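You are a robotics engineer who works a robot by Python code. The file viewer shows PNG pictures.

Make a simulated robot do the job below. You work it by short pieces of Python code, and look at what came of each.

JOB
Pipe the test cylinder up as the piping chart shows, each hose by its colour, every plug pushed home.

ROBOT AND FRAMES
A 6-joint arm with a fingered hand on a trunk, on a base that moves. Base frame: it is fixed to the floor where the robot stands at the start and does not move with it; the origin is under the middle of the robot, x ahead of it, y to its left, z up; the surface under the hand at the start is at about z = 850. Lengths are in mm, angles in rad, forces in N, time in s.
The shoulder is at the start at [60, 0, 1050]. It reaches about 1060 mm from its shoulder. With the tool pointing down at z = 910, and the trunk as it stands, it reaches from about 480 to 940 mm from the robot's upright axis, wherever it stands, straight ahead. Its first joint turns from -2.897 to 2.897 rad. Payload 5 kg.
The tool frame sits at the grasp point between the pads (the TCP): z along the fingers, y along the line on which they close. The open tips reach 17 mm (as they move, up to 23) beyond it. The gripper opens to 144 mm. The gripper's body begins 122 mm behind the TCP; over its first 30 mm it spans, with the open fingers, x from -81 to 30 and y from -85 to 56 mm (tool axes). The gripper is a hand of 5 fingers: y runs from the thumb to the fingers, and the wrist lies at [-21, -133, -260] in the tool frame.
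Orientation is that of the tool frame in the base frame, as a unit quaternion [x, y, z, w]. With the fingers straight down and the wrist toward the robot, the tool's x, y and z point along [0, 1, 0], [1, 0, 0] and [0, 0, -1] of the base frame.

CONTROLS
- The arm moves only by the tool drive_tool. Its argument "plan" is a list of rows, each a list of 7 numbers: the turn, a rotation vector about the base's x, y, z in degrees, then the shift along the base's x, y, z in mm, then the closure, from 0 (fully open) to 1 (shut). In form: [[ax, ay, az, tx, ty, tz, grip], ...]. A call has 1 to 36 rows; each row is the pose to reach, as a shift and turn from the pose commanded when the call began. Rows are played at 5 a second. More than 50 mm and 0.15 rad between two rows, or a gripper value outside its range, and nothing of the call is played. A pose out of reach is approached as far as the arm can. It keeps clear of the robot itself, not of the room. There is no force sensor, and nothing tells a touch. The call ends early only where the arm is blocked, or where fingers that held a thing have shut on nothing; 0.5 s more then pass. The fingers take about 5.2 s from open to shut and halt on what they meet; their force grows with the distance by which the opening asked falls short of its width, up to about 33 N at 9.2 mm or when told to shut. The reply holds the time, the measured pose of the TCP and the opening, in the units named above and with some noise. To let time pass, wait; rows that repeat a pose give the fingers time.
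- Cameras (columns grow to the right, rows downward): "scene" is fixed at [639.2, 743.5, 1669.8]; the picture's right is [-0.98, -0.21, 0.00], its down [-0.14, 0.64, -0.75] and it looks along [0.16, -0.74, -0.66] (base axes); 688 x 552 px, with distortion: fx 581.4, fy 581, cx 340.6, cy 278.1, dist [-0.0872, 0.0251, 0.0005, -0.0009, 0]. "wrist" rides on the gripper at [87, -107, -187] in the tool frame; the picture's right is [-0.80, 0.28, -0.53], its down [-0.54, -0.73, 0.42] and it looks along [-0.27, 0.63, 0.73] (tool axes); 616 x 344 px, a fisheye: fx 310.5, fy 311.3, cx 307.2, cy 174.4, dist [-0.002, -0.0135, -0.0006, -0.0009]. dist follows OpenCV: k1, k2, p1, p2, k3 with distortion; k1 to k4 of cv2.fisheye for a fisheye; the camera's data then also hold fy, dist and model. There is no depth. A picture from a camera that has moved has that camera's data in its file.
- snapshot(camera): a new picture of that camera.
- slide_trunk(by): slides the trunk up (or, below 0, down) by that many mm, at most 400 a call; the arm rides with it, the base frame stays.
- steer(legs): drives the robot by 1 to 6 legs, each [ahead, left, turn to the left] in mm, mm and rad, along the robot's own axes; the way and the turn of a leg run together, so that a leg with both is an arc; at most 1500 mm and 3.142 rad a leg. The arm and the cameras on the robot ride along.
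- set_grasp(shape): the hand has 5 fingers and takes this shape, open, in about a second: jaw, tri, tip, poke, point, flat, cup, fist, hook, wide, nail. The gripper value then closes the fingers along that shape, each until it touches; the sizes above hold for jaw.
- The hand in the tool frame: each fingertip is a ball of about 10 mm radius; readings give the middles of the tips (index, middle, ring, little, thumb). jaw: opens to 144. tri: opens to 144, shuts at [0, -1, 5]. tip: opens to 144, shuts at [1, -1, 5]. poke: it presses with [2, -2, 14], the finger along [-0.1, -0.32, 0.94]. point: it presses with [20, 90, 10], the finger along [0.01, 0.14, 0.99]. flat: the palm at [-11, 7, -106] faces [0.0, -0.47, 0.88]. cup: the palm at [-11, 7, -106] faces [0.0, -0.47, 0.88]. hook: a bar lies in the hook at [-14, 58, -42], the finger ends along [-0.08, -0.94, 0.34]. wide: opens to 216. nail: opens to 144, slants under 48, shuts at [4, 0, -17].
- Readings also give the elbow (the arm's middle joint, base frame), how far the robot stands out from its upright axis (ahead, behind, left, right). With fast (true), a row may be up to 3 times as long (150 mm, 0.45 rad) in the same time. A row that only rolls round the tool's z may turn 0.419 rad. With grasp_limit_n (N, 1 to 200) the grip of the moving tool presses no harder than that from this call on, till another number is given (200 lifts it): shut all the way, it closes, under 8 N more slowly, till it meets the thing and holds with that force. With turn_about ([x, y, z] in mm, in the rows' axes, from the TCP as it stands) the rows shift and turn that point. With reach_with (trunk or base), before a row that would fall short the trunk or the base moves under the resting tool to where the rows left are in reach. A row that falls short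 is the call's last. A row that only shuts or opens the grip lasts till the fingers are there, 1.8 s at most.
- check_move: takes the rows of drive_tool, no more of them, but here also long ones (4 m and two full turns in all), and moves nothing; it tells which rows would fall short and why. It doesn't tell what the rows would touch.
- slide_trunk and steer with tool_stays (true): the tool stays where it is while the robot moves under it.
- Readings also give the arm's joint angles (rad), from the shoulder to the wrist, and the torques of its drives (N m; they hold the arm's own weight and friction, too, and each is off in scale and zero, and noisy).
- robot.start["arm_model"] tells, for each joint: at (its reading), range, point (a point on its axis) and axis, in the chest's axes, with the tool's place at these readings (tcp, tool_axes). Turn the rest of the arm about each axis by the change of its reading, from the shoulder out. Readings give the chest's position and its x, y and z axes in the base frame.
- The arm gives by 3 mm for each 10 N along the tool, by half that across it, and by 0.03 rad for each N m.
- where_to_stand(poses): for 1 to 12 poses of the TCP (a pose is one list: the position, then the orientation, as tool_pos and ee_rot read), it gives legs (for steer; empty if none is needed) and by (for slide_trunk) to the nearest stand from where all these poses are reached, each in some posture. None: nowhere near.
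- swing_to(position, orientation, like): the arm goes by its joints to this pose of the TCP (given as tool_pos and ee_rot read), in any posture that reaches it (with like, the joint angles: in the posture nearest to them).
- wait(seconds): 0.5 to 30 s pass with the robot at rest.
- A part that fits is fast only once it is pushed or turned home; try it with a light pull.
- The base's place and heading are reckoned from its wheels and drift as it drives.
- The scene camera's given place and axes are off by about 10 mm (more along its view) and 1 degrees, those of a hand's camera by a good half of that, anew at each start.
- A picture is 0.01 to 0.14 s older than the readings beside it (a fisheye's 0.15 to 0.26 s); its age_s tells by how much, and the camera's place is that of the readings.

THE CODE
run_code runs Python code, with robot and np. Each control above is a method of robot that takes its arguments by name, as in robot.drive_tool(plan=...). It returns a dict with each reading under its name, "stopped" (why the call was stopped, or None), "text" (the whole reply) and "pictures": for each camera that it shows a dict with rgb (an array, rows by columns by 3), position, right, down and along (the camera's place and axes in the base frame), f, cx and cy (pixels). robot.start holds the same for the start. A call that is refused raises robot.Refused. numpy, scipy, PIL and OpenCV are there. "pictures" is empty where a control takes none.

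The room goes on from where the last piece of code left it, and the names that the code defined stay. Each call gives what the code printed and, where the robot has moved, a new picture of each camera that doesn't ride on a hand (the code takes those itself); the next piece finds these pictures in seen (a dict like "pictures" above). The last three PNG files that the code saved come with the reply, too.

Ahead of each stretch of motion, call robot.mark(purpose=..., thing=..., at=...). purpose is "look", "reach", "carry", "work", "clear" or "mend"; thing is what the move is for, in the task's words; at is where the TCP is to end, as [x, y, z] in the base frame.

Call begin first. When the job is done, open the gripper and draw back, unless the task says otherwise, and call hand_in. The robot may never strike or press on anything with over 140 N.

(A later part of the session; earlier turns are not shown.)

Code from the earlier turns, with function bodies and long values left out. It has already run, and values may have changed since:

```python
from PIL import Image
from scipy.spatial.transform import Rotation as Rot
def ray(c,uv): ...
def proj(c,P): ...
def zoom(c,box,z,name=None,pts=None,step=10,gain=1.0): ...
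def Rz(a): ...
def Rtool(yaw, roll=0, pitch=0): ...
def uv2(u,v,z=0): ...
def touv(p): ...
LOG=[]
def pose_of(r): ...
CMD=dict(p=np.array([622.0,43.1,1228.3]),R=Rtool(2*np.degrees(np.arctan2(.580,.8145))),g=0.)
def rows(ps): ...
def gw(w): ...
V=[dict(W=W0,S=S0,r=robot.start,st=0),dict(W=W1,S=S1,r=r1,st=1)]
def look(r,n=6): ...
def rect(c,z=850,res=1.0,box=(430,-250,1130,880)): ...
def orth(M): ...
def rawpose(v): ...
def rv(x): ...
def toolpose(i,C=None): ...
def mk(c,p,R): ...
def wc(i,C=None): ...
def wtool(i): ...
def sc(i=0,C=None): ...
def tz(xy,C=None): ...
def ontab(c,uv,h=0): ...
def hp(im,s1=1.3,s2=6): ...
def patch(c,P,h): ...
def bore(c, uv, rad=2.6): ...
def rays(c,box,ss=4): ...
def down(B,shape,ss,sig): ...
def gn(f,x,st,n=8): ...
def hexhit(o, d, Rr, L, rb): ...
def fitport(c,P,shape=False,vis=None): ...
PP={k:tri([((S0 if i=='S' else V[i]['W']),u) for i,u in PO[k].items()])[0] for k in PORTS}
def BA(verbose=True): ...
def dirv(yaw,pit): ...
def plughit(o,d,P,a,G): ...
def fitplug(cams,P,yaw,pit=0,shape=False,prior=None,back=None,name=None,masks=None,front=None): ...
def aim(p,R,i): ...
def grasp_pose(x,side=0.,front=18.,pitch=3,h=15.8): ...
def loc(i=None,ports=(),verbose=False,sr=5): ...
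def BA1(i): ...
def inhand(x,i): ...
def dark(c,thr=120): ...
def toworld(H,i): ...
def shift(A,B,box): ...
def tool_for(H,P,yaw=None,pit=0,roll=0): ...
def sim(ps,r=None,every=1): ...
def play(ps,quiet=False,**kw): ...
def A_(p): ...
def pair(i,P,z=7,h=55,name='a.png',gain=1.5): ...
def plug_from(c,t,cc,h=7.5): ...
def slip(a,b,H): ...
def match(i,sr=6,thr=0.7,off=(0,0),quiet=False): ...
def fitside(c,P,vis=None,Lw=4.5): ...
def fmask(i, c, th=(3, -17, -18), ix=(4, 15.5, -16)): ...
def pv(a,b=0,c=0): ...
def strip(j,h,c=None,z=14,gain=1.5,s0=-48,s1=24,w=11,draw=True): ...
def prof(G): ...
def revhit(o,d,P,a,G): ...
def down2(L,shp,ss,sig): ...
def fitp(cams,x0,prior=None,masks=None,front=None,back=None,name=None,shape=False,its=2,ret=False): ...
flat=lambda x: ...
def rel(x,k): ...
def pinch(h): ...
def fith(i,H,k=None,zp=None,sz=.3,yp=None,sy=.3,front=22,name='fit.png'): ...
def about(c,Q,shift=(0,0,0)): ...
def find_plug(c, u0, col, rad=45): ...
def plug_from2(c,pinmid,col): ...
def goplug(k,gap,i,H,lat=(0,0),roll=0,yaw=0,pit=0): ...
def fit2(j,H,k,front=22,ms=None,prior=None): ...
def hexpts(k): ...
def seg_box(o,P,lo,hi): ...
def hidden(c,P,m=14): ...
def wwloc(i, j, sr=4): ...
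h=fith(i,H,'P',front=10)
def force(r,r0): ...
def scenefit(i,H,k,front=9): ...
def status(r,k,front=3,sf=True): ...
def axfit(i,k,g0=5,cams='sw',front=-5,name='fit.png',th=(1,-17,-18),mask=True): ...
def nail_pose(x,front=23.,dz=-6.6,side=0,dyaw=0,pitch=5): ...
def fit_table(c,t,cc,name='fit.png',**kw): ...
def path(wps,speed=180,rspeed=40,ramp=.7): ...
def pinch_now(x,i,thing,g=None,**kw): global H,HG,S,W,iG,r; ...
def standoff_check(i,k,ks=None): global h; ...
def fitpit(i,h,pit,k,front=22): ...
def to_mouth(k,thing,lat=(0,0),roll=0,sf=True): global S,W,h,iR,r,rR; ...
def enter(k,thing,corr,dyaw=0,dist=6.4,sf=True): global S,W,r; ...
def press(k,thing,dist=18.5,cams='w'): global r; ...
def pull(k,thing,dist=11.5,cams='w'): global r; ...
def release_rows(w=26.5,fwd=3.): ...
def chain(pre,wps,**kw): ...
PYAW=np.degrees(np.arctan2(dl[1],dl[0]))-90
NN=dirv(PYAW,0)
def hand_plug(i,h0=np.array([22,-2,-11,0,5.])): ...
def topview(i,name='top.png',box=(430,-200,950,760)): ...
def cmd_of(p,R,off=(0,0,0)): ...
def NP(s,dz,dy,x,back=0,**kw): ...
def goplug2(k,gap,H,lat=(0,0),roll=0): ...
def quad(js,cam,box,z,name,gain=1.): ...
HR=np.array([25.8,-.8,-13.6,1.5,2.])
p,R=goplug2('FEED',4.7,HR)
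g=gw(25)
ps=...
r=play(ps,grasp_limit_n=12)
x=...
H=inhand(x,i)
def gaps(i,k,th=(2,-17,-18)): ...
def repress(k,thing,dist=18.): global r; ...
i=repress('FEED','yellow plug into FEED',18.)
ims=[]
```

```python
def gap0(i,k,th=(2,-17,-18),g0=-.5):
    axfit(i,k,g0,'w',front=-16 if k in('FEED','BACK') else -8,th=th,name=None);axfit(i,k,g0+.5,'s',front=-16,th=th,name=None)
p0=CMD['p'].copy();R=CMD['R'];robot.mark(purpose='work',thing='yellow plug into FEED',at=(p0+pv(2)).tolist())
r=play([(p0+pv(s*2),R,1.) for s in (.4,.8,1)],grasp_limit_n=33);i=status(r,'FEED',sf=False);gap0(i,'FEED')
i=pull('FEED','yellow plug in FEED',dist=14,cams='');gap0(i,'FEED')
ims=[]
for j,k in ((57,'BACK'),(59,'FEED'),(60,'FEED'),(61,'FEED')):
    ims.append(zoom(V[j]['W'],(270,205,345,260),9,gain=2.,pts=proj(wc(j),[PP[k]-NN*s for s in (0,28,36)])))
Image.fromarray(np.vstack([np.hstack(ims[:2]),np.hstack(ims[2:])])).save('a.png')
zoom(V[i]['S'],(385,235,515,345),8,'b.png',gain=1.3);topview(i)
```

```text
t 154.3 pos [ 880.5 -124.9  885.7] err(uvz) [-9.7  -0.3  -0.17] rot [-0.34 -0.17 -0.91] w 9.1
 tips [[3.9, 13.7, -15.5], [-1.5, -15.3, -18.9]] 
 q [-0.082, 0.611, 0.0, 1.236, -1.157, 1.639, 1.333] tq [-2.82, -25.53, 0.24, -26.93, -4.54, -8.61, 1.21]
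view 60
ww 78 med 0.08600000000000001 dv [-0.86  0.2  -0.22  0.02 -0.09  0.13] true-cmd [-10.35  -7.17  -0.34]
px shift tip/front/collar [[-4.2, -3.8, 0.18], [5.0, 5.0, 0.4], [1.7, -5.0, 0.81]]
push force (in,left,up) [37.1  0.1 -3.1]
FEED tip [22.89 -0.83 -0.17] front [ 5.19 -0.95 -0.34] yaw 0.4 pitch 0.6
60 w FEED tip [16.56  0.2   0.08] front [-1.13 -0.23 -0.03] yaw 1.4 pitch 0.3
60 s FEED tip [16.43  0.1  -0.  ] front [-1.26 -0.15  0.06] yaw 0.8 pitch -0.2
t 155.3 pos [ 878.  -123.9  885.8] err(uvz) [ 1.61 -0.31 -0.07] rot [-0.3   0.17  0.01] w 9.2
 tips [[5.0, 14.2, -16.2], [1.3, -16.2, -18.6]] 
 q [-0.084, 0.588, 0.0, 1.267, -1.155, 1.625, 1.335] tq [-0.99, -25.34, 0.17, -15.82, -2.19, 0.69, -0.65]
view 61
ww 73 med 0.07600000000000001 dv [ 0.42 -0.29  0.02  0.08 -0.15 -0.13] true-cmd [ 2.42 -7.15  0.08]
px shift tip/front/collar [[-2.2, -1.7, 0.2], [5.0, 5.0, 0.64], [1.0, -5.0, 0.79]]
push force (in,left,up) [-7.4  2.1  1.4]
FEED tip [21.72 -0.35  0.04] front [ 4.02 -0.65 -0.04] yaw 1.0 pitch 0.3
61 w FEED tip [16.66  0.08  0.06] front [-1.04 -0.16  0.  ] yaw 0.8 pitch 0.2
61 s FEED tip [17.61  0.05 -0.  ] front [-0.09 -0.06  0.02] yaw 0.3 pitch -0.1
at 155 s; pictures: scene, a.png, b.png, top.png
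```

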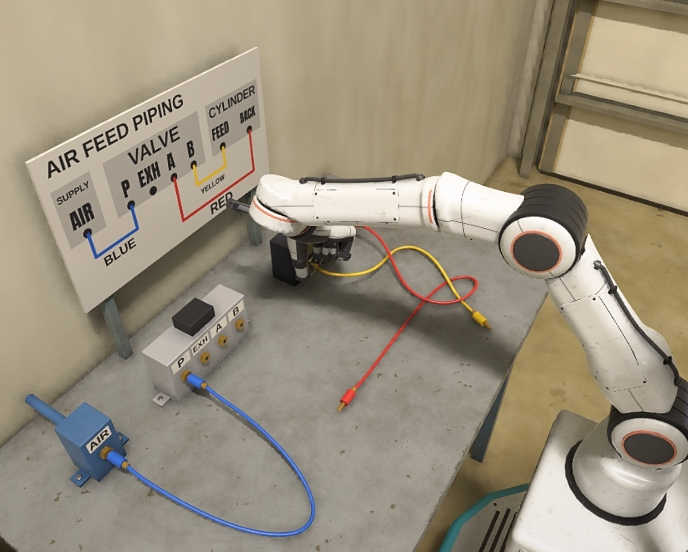

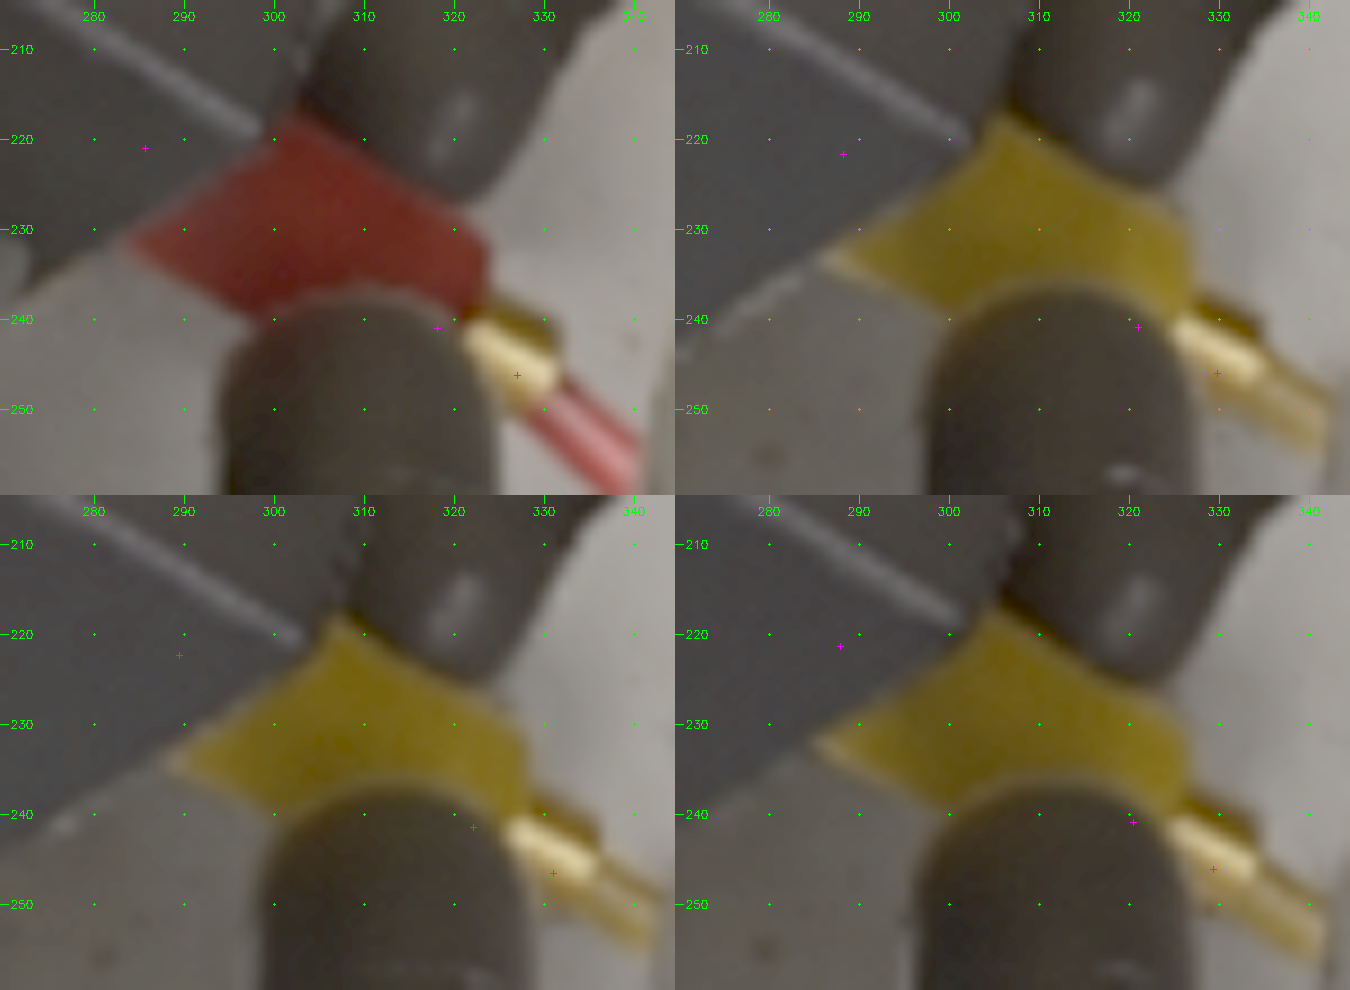

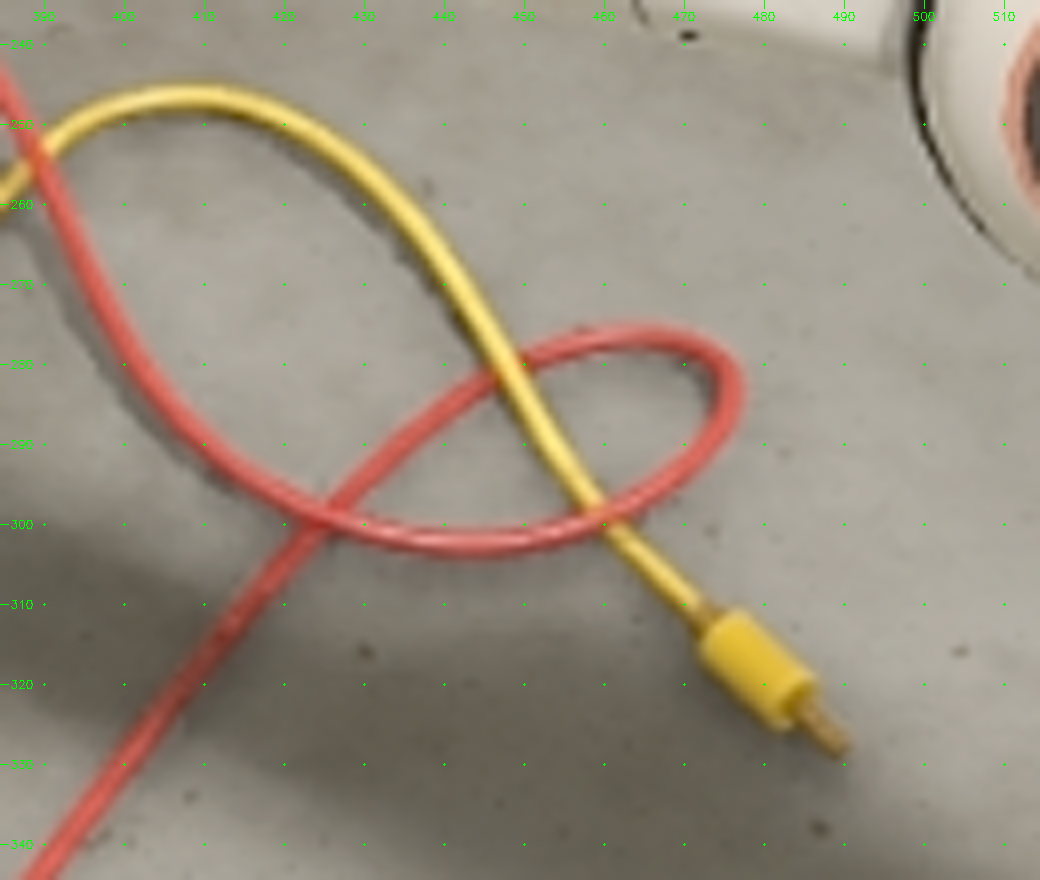

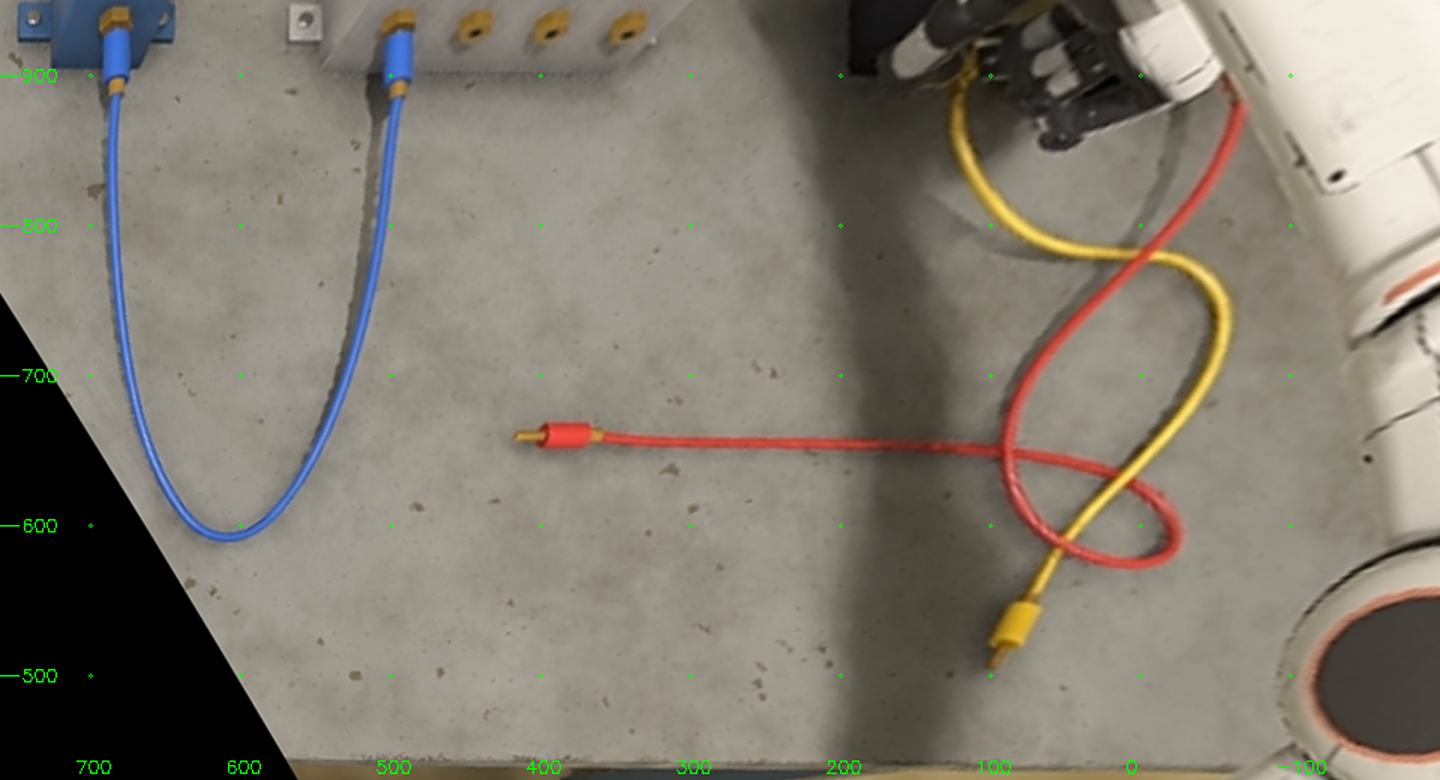

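```python
x=fit_table(sc(i),(490,328),(472.5,311));xY=x.copy()
print(r['fingertips'])
g=gw(26)
ps=chain(release_rows(25,2.5),[(CMD['p']+pv(-4,0,26),CMD['R'],g,60),(uv2(790,160,950),Rtool(5,0,4),g),(uv2(620,110,925),Rtool(105,0,5),g),NP(0,45,-5,x)+(g,),NP(0,20,0,x)+(g,60)],speed=170,rspeed=42,ramp=.5)
print(len(ps));sim(ps+[NP(0,0,0,x)+(g,)],every=3)
```

```text
plug [521.17 -81.34 857.62 131.     0.  ] [518.93  94.58 857.62]
[[5.0, 14.2, -16.2], [-11.5, -3.8, -82.7], [-36.4, -6.0, -93.1], [-51.5, -7.3, -100.7], [1.3, -16.2, -18.6]]
27
0 [871. 172. 886.] [-0.08  0.59  0.    1.26 -1.15  1.62  1.34] 0.0 0.01
3 [869. 172. 897.] [-0.08  0.58  0.    1.25 -1.15  1.64  1.31] 0.0 0.02
6 [824. 167. 939.] [-0.06  0.32  0.    1.54 -1.08  1.4   1.23] 0.0 0.19
9 [760. 152. 949.] [ 0.05  0.    0.    1.9  -0.85  0.96  0.93] 0.0 0.14
12 [722. 140. 946.] [ 0.23 -0.14  0.    2.05 -0.33  0.68  0.19] 0.0 0.31
15 [689. 130. 940.] [ 0.43 -0.15  0.    2.08  0.26  0.78 -0.84] 0.0 0.32
18 [648. 118. 931.] [ 0.59 -0.09  0.    2.05  0.39  1.14 -1.59] 0.0 0.22
21 [570.  98. 909.] [ 0.76 -0.04  0.    2.06  0.26  1.51 -2.22] 0.0 0.23
24 [539.  90. 870.] [ 0.8   0.04  0.    2.07  0.16  1.62 -2.52] 0.0 0.03
27 [539.  90. 843.] [ 0.79  0.09  0.    2.09  0.19  1.56 -2.56] 0.0 0.05
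at 155 s; pictures: fit.png
```

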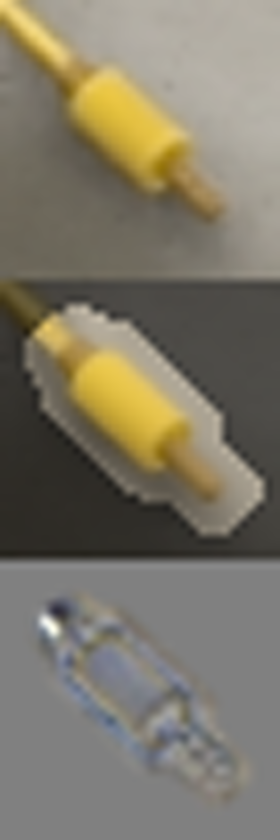

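```python
robot.mark(purpose='reach',thing='free yellow plug',at=NP(0,0,0,x)[0].tolist())
r=play(ps,grasp_limit_n=12);S,W=look(r);i=loc()
xw=fitplug([wc(i)],xY[:3],xY[3],0,prior=flat,masks=[fmask(i,wc(i),th=(3,-24,-18))])
xw=fitp([wc(i)],xw,prior=flat,masks=[fmask(i,wc(i),th=(3,-24,-18))],name='fit.png');print(xw,xY)
pair(i,xw[:3]-20*dirv(xw[3],0),z=6,h=65)
```

```text
t 161.9 pos [538.  -92.8 863.7] err(uvz) [-0.23 -1.14  0.21] rot [ 0.2  -0.14  0.07] w 26.4
 tips [[2.8, 22.8, -16.7], [3.6, -24.1, -18.4]] 
 q [0.794, 0.063, 0.0, 2.066, 0.155, 1.625, -2.552] tq [-0.81, -15.46, 0.17, -15.08, 2.55, 2.22, -0.12]
view 62
62 52 [0.41 0.03] [0.24 0.35]
62 52 [0.01 0.02] [0.23 0.27]
dv [-0.08 -0.06 -0.48  0.09 -0.08  0.09] true [535.64 -98.18 863.37] [538.13  83.44 863.37] ypr [131.15  -5.07  -1.89]
[521.15 -81.12 857.62 133.     0.  ] [521.17 -81.34 857.62 131.     0.  ]
at 162 s; pictures: scene, fit.png, a.png
```

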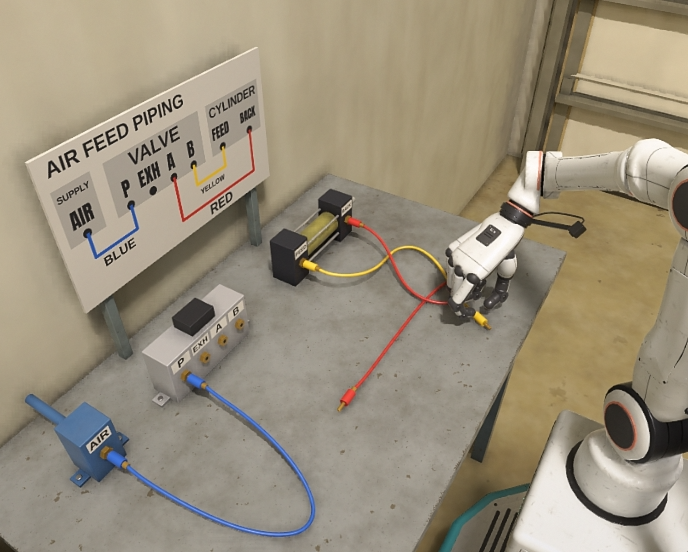

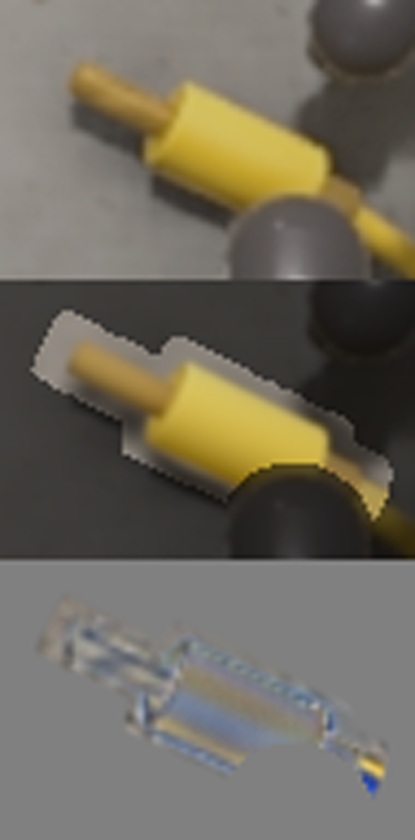

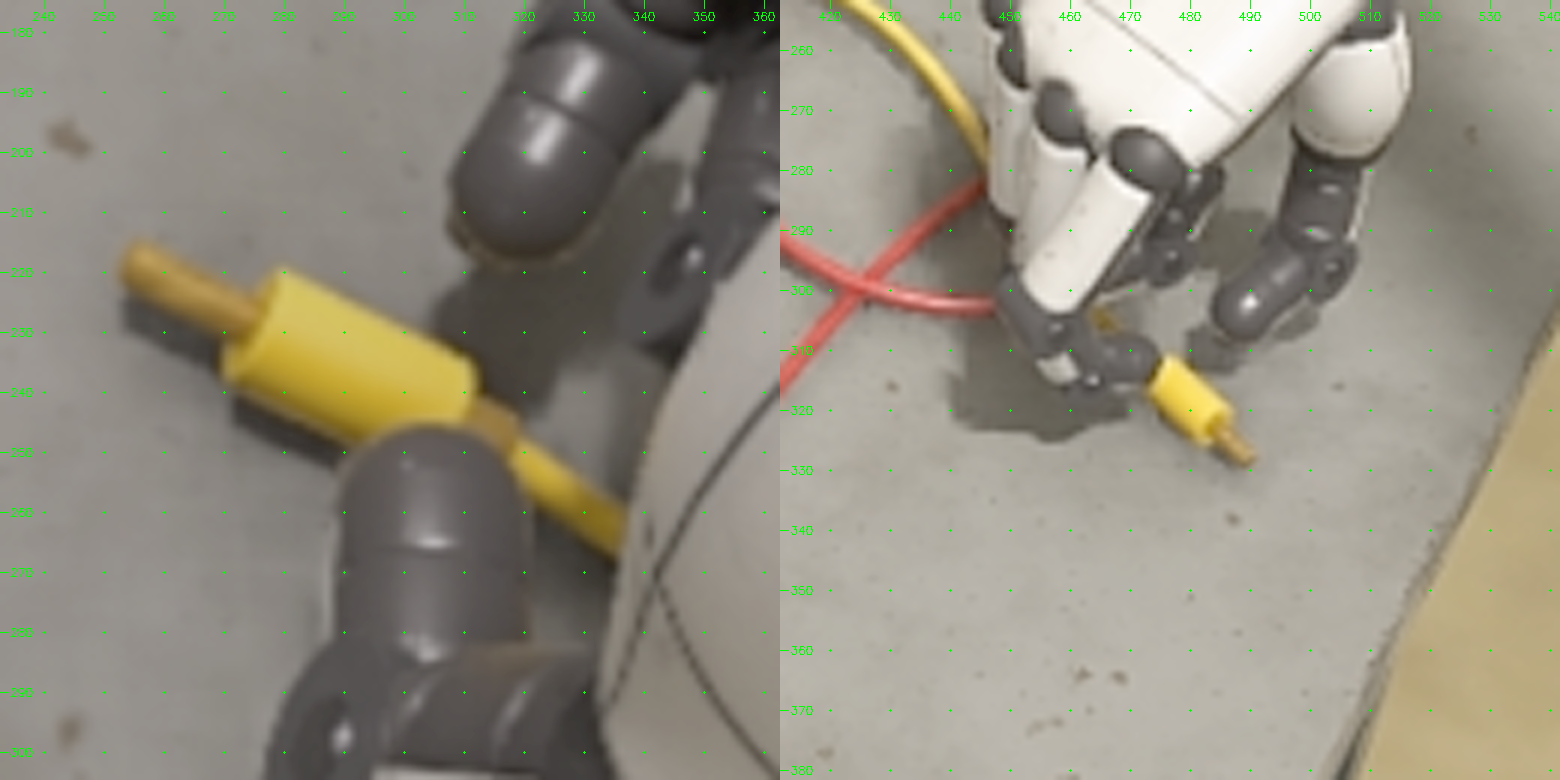

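```python
xw[3]=132.3
i=pinch_now(xw,i,'free yellow plug',g=gw(23),front=24.)
```

```text
t 165.4 pos [539.1 -92.7 843.9] err(uvz) [-0.11 -1.92  0.88] rot [ 0.06 -0.08 -0.12] w 10.1
 tips [[3.6, 13.8, -16.2], [3.6, -16.8, -19.1]] 
 q [0.782, 0.089, 0.0, 2.086, 0.175, 1.569, -2.562] tq [-0.7, -13.85, -0.53, -13.97, 2.01, 1.98, -0.28]
view 63
63 48 [ 0.78 -0.27] [0.32 0.34]
63 48 [-0.01 -0.04] [0.2  0.24]
dv [ 0.01  0.89 -0.81  0.04 -0.08  0.07] true [537.02 -97.08 843.14] [539.08  84.93 843.14] ypr [132.19  -4.84  -1.28]
[519.88 -81.36 857.62 134.28   0.  ] [ 24.3   -1.87 -12.52  -2.21   4.78] [  3.5   -1.06 -14.26]
at 165 s; pictures: scene, fit.png, a.png
```

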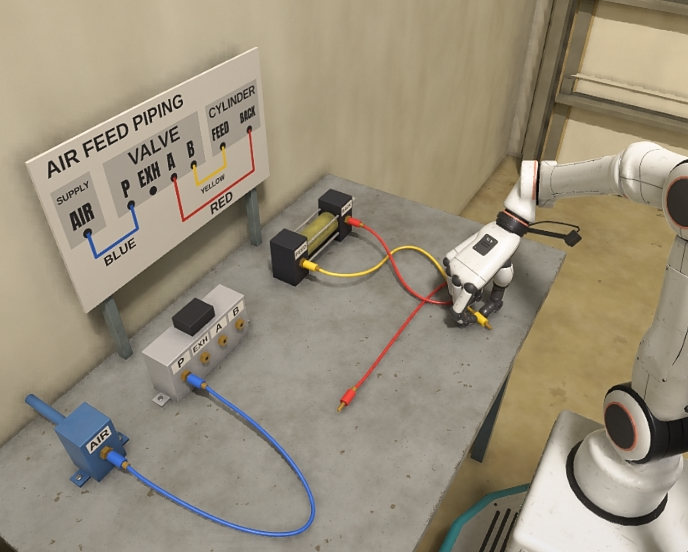

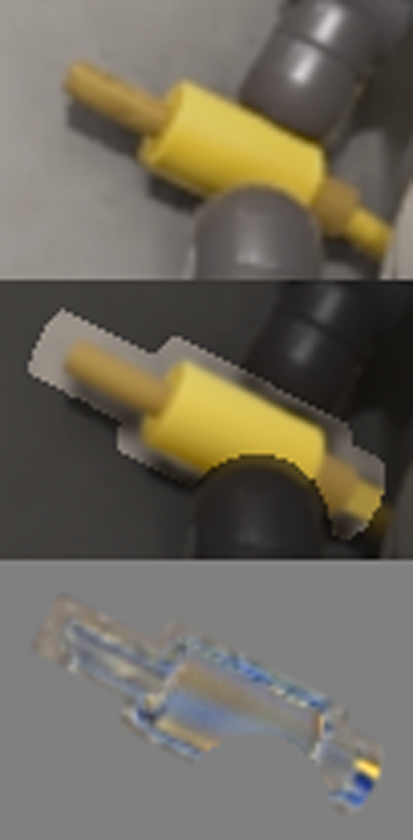

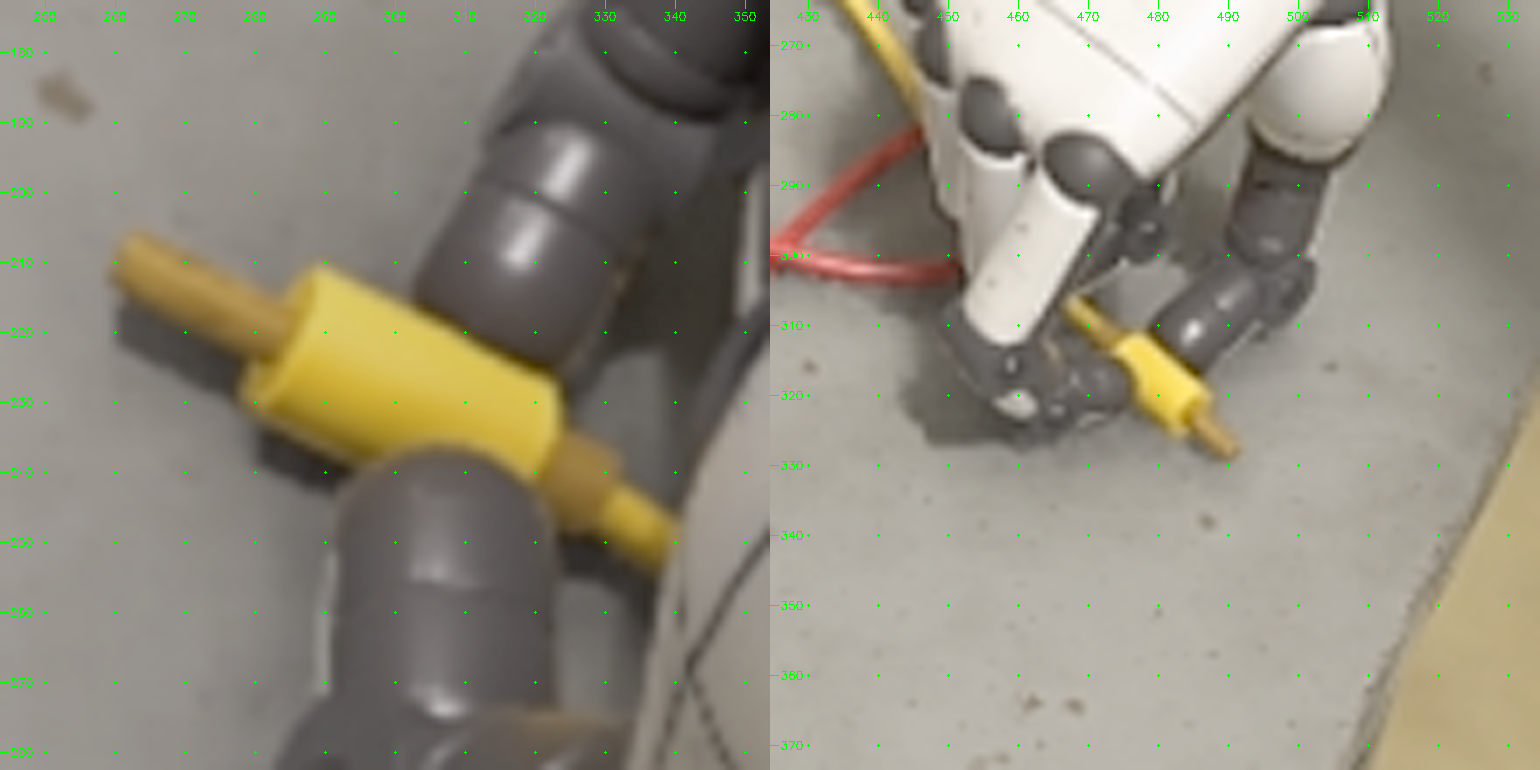

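```python
Hx=H+[0,0,-.1,3,-.3];PP['B'][2]=900.15;PP['A'][2]=900.2
p,R=goplug2('B',58,Hx)
ps=path([(CMD['p']+[0,0,16],CMD['R'],1.,40),(uv2(505,170,878),Rtool(105,0,5),1.),(uv2(505,280,885),Rtool(72,0,5),1.),(uv2(580,365,890),Rtool(35,0,5),1.),(uv2(700,395,892),Rtool(0,0,5),1.),(p,R,1.)],speed=140,rspeed=40)
print(len(ps));sim(ps,every=2)
pe,Re=goplug2('B',-16,Hx);sim([(p,R,1),(pe,Re,1)],r=LOG[-3])
```

```text
27
0 [540.  92. 844.] [ 0.78  0.09  0.    2.09  0.17  1.57 -2.56] 0.0 0.0
2 [540.  92. 856.] [ 0.78  0.07  0.    2.07  0.16  1.6  -2.55] 0.0 0.02
4 [529. 114. 869.] [ 0.79 -0.08  0.    2.2   0.26  1.49 -2.35] 0.0 0.13
6 [505. 170. 878.] [ 0.73 -0.37  0.    2.43  0.37  1.31 -2.02] 0.0 0.18
8 [497. 223. 882.] [ 0.55 -0.6   0.    2.57  0.37  1.1  -1.49] 7.6 0.31
9 [499. 250. 883.] [ 0.37 -0.66  0.    2.57  0.25  0.99 -1.08] 19.0 0.41
10 [503. 274. 885.] [ 0.15 -0.69  0.    2.57  0.04  0.89 -0.58] 24.4 0.49
11 [510. 294. 886.] [-0.06 -0.7   0.    2.57 -0.24  0.84 -0.06] 23.9 0.52
12 [522. 315. 887.] [-0.26 -0.68  0.    2.57 -0.54  0.85  0.46] 17.2 0.51
13 [538. 335. 888.] [-0.42 -0.63  0.    2.57 -0.79  0.89  0.88] 5.3 0.42
14 [557. 352. 889.] [-0.52 -0.53  0.    2.51 -0.94  0.97  1.16] 0.0 0.28
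16 [601. 372. 891.] [-0.58 -0.28  0.    2.33 -1.06  1.15  1.44] 0.0 0.12
18 [655. 386. 892.] [-0.58 -0.03  0.    2.09 -1.1   1.34  1.58] 0.0 0.13
20 [708. 396. 892.] [-0.55  0.2   0.    1.82 -1.13  1.54  1.64] 0.0 0.13
22 [761. 393. 890.] [-0.49  0.38  0.    1.58 -1.15  1.68  1.61] 0.0 0.12
24 [803. 382. 887.] [-0.44  0.52  0.    1.37 -1.18  1.8   1.57] 0.0 0.09
26 [812. 379. 886.] [-0.43  0.56  0.    1.32 -1.19  1.83  1.56] 0.0 0.01
0 [812. 379. 886.] [-0.43  0.55  0.    1.33 -1.19  1.83  1.57] 0.0 0.35
1 [886. 379. 886.] [-0.39  0.79  0.    0.95 -1.26  1.96  1.38] 0.0 0.38
at 165 s; pictures: none, as the robot has not moved
```

```python
ps=path([(CMD['p']+[0,0,16],CMD['R'],1.,40),(uv2(515,165,878),Rtool(120,0,5),1.),(uv2(530,280,885),Rtool(100,0,5),1.),(uv2(575,375,890),Rtool(66,0,5),1.),(uv2(640,410,892),Rtool(28,0,5),1.),(uv2(725,398,892),Rtool(-4,0,5),1.),(p,R,1.)],speed=130,rspeed=36)
print(len(ps));sim(ps,every=2);print(robot.check_move(plan=rows(ps))['text'])
```

```text
31
0 [540.  92. 844.] [ 0.78  0.09  0.    2.09  0.17  1.57 -2.56] 0.0 0.0
2 [540.  92. 856.] [ 0.78  0.07  0.    2.07  0.16  1.6  -2.55] 0.0 0.02
4 [530. 121. 871.] [ 0.76 -0.06  0.    2.18  0.22  1.53 -2.41] 0.0 0.1
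6 [512. 177. 879.] [ 0.68 -0.27  0.    2.35  0.3   1.41 -2.19] 0.0 0.12
8 [516. 230. 883.] [ 0.53 -0.43  0.    2.47  0.4   1.23 -1.87] 0.0 0.18
10 [530. 281. 885.] [ 0.31 -0.54  0.    2.53  0.43  1.   -1.44] 0.0 0.22
12 [546. 328. 888.] [-0.   -0.61  0.    2.57  0.21  0.7  -0.66] 0.7 0.44
14 [567. 367. 890.] [-0.3  -0.55  0.    2.53 -0.38  0.62  0.32] 0.0 0.48
16 [591. 385. 891.] [-0.46 -0.43  0.    2.44 -0.79  0.76  0.94] 0.0 0.26
18 [614. 399. 892.] [-0.56 -0.28  0.    2.33 -0.99  0.96  1.27] 0.0 0.14
20 [640. 410. 892.] [-0.61 -0.12  0.    2.18 -1.07  1.17  1.47] 0.0 0.1
22 [674. 410. 892.] [-0.6   0.04  0.    2.   -1.11  1.35  1.57] 0.0 0.09
24 [715. 400. 892.] [-0.55  0.21  0.    1.8  -1.13  1.53  1.63] 0.0 0.11
26 [761. 391. 890.] [-0.49  0.38  0.    1.58 -1.15  1.68  1.61] 0.0 0.11
28 [802. 382. 887.] [-0.44  0.52  0.    1.37 -1.18  1.8   1.58] 0.0 0.09
30 [812. 379. 886.] [-0.43  0.56  0.    1.32 -1.19  1.83  1.56] 0.0 0.01
would fall short: row 9, 10, 11, 12, 13, 14, 15, 16, 17, 18, 19, 20, 21, 22, 23, 24, 25, 26, 27, 28 (row 9: the arm would meet the robot's body; short by 7.0 mm and 0.017 rad; another posture of the arm reaches the last pose; with reach_with the robot looks for a place from which the rows are in reach)
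fingertips at the last pose, as now bent (base frame): [[889.0, 76.0, 902.0], [875.0, 101.0, 967.0], [853.0, 111.0, 975.0], [837.0, 118.0, 981.0], [898.0, 106.0, 905.0]]
at 165 s; pictures: scene
```

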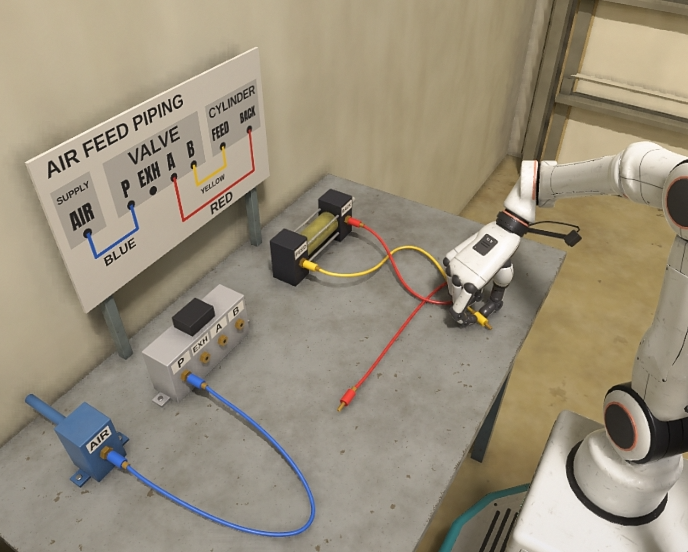

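```python
def arc(w): return path([(CMD['p']+[0,0,16],CMD['R'],1.,40)]+[(uv2(u,v,z),Rtool(y,0,5),1.) for u,v,z,y in w]+[(p,R,1.)],speed=130,rspeed=36)
opts={'a':[(535,165,878,120),(555,280,885,100),(595,375,890,66),(655,410,892,28),(730,398,892,-4)],
'b':[(545,165,878,120),(575,280,885,100),(615,375,890,66),(670,410,892,28),(740,398,892,-4)],
'c':[(525,165,878,132),(530,280,885,128),(565,375,890,105),(640,420,892,55),(725,402,892,5)],
'd':[(535,165,878,132),(550,280,885,125),(585,375,890,100),(650,420,892,55),(730,402,892,5)],
'e':[(550,165,878,125),(590,280,885,110),(630,375,890,80),(680,420,892,40),(740,402,892,0)]}
for k_,w in opts.items():
    ps=arc(w);print(k_,len(ps),robot.check_move(plan=rows(ps))['text'].split('\n')[0][:260])
```

```text
a 31 would fall short: row 13, 14, 15, 16, 17, 18, 19, 20, 21, 22 (row 13: the arm would meet the robot's body; short by 11.0 mm and 0.052 rad; another posture of the arm reaches the last pose; with reach_with the robot looks for a place from which the rows are in 
b 31 every row is in reach
c 35 every row is in reach
d 34 every row is in reach
e 32 every row is in reach
at 165 s; pictures: scene
```

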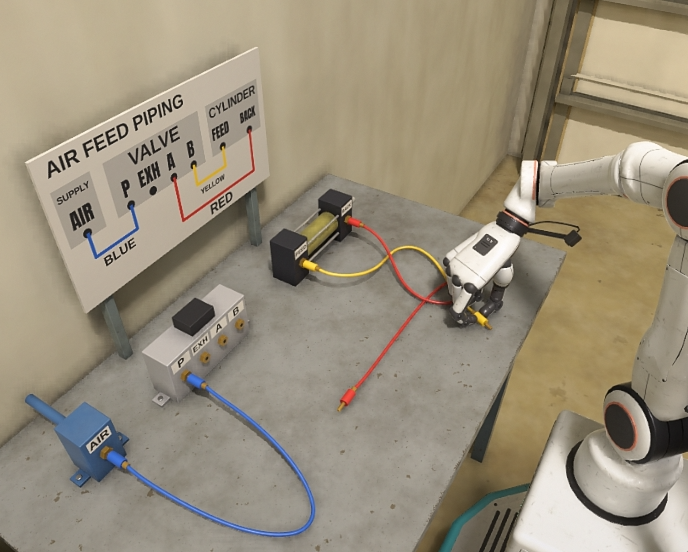

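```python
ps=arc(opts['d']);robot.mark(purpose='carry',thing='yellow plug to port B',at=p.tolist())
r=play(ps);S,W=look(r);i=loc();standoff_check(i,'B',['B','A'])
```

```text
t 173.2 pos [891.1  89.1 885.4] err(uvz) [ 0.16 -2.19 -0.81] rot [-0.23  0.09  0.13] w 9.7
 tips [[3.6, 13.8, -16.2], [2.5, -15.9, -17.9]] 
 q [-0.429, 0.548, 0.0, 1.332, -1.192, 1.826, 1.564] tq [-0.18, -25.24, 0.01, -16.73, -2.56, -0.56, -0.12]
view 64
64 16 [ 0.17 -1.13] [0.33 0.62]
64 16 [ 0.06 -0.08] [0.35 0.41]
dv [-0.12  1.3  -0.24 -0.14  0.11  0.09] true [889.27  84.08 885.42] [812.15 371.85 885.42] ypr [-18.68  -4.42  -0.49]
64 in hand [ 24.2   -2.48 -12.49  -2.53   4.03] pinch [  3.5   -1.56 -13.95]
B tip [-40.31   1.07  -0.32] front [-57.97  -0.03  -0.43] yaw 3.6 pitch 0.4
hex B [209.22 177.5 ] offset [ 0.34  0.43 -0.23] 1.5
hex A [172.53 237.03] offset [ 0.77  0.78 -0.19] 1.0
at 173 s; pictures: scene, b.png, c.png, a.png
```

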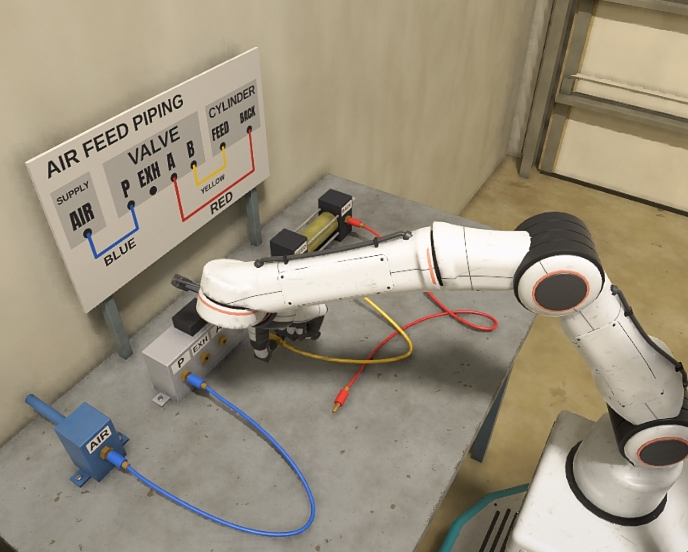

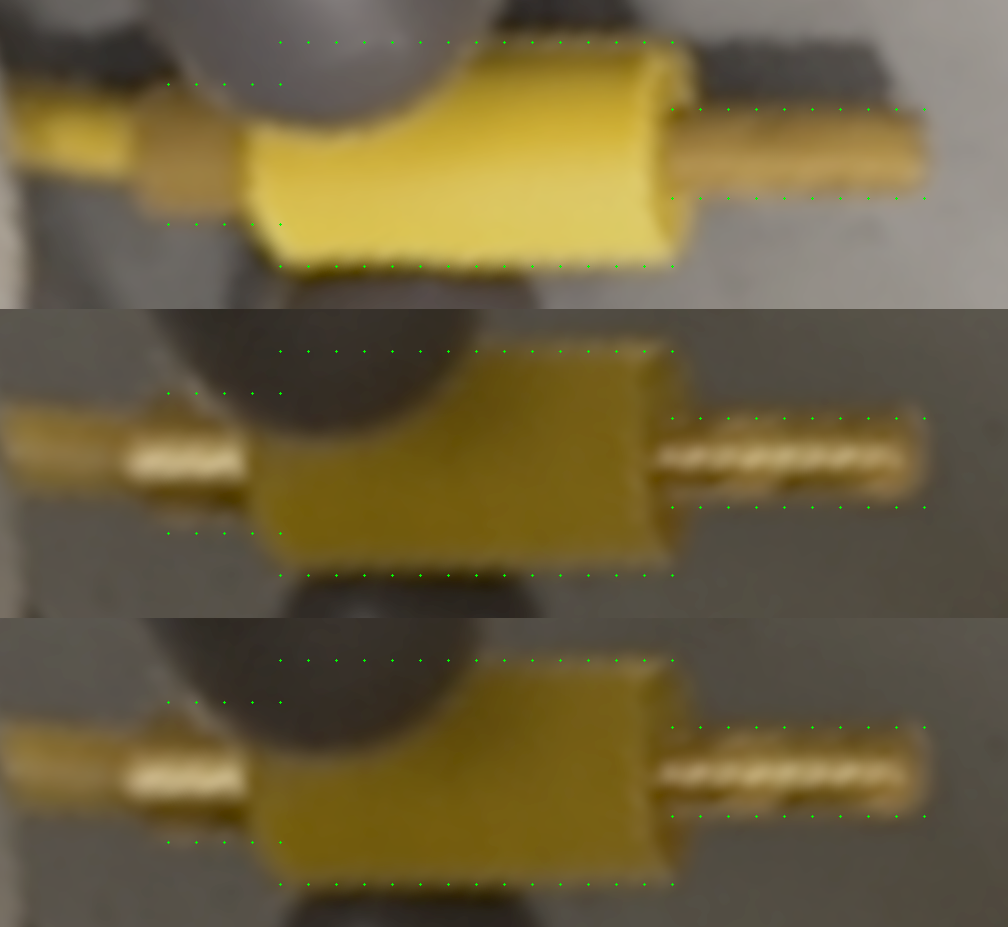

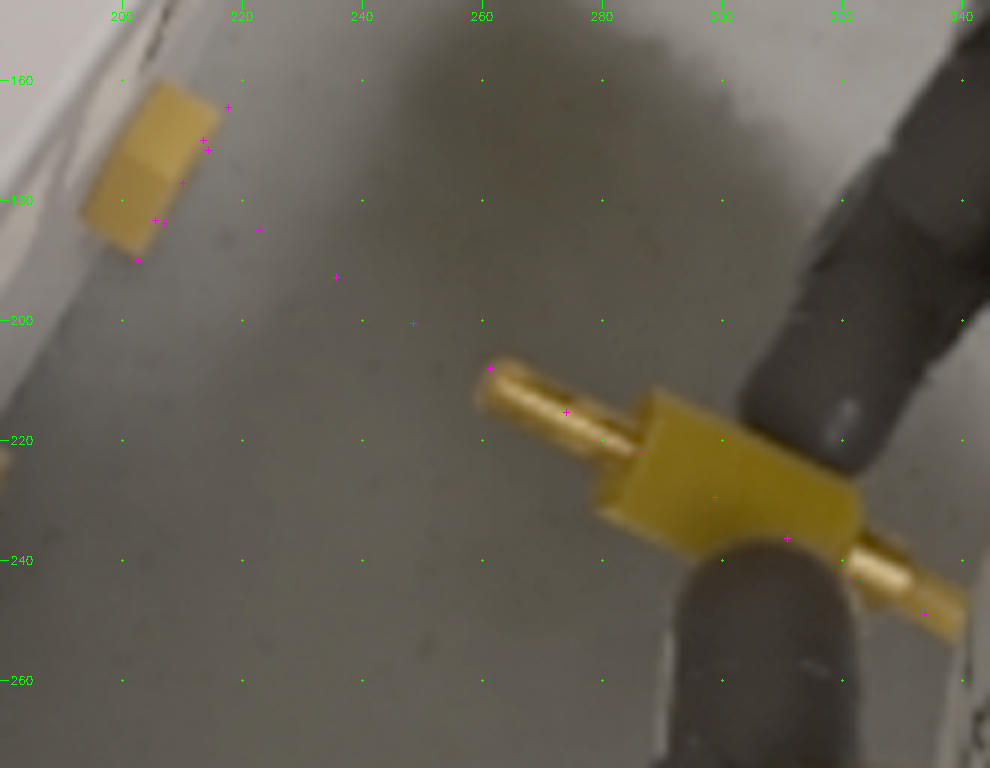

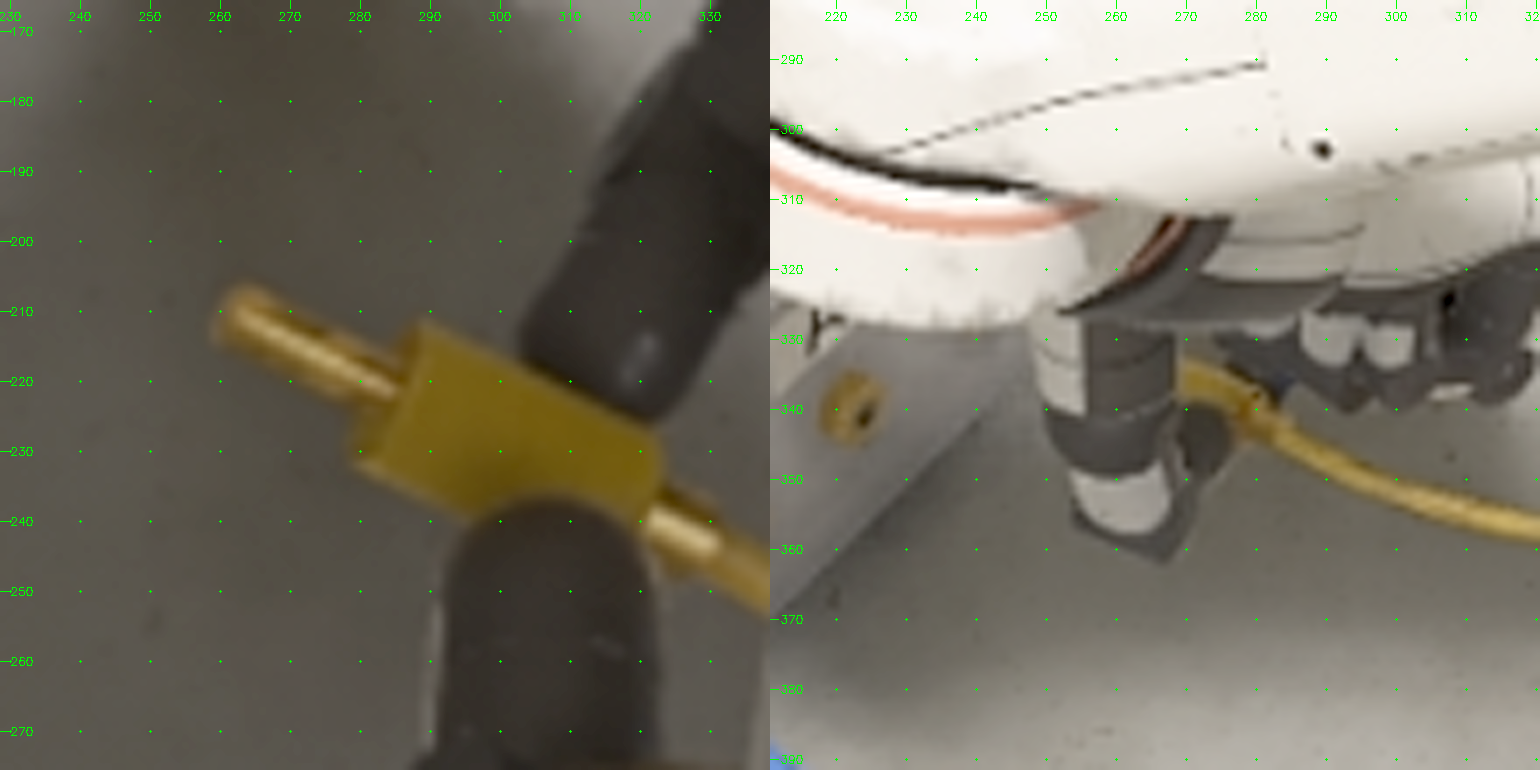

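```python
PP['B']=PP['B']+pv(.35,.5,-.12);PP['A']=PP['A']+pv(.6,.7,-.12)
H=fitpit(i,h,4.3,'B');iS=i;i=to_mouth('B','yellow plug to port B',sf=False)
u,x_,e=fitside(wc(i),PP['B']);o,d=ray(wc(i),u);P=o+d*((PP['B']-o)@d);print('hex',u,Rz(PYAW).T@(P-PP['B']),e)
zoom(V[i]['W'],(225,180,335,255),10,'c.png',pts=np.r_[proj(wc(i),hexpts('B')),proj(wc(i),[PP['B']-NN*s for s in range(0,60,10)])],gain=1.6,step=20);
```

```text
in hand [ 24.24  -2.58 -12.57  -2.31   4.3 ] [  3.5   -1.74 -14.13]
B tip [-40.62   0.61  -0.2 ] front [-58.29  -0.42  -0.24] yaw 3.3 pitch 0.1
t 175.3 pos [926.5  79.6 885.1] err(uvz) [-0.43 -1.1  -1.37] rot [0.   0.49 0.01] w 9.5
 tips [[3.6, 13.8, -16.2], [2.5, -15.9, -17.9]] 
 q [-0.401, 0.693, 0.0, 1.098, -1.232, 1.957, 1.47] tq [0.08, -27.14, 0.01, -17.26, -2.51, -0.7, -0.15]
view 65
65 11 [ 0.26 -0.28] [0.37 0.57]
65 11 [0.02 0.32] [0.31 0.49]
dv [-0.08  1.08  0.78  0.01 -0.04  0.1 ] true [924.96  74.28 885.95] [849.08 374.33 885.95] ypr [-22.29  -4.01   0.45]
ww few 0
px shift tip/front/collar [[0.7, 0.4, 0.99], [0.6, 0.2, 0.96], [0.2, 0.2, 1.0]]
B tip [-3.44  0.68  0.09] front [-21.14   0.74   0.17] yaw -0.2 pitch -0.3
in hand [ 24.25  -2.6  -12.58  -2.03   4.3 ] [  3.5   -1.86 -14.14]
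B tip [-3.43  0.61  0.1 ] front [-21.13   0.76   0.19] yaw -0.5 pitch -0.3
hex [259.22 200.24] [ 0.36 -3.92  2.23] 2.1421485147857613
at 176 s; pictures: scene, a.png, b.png, c.png
```

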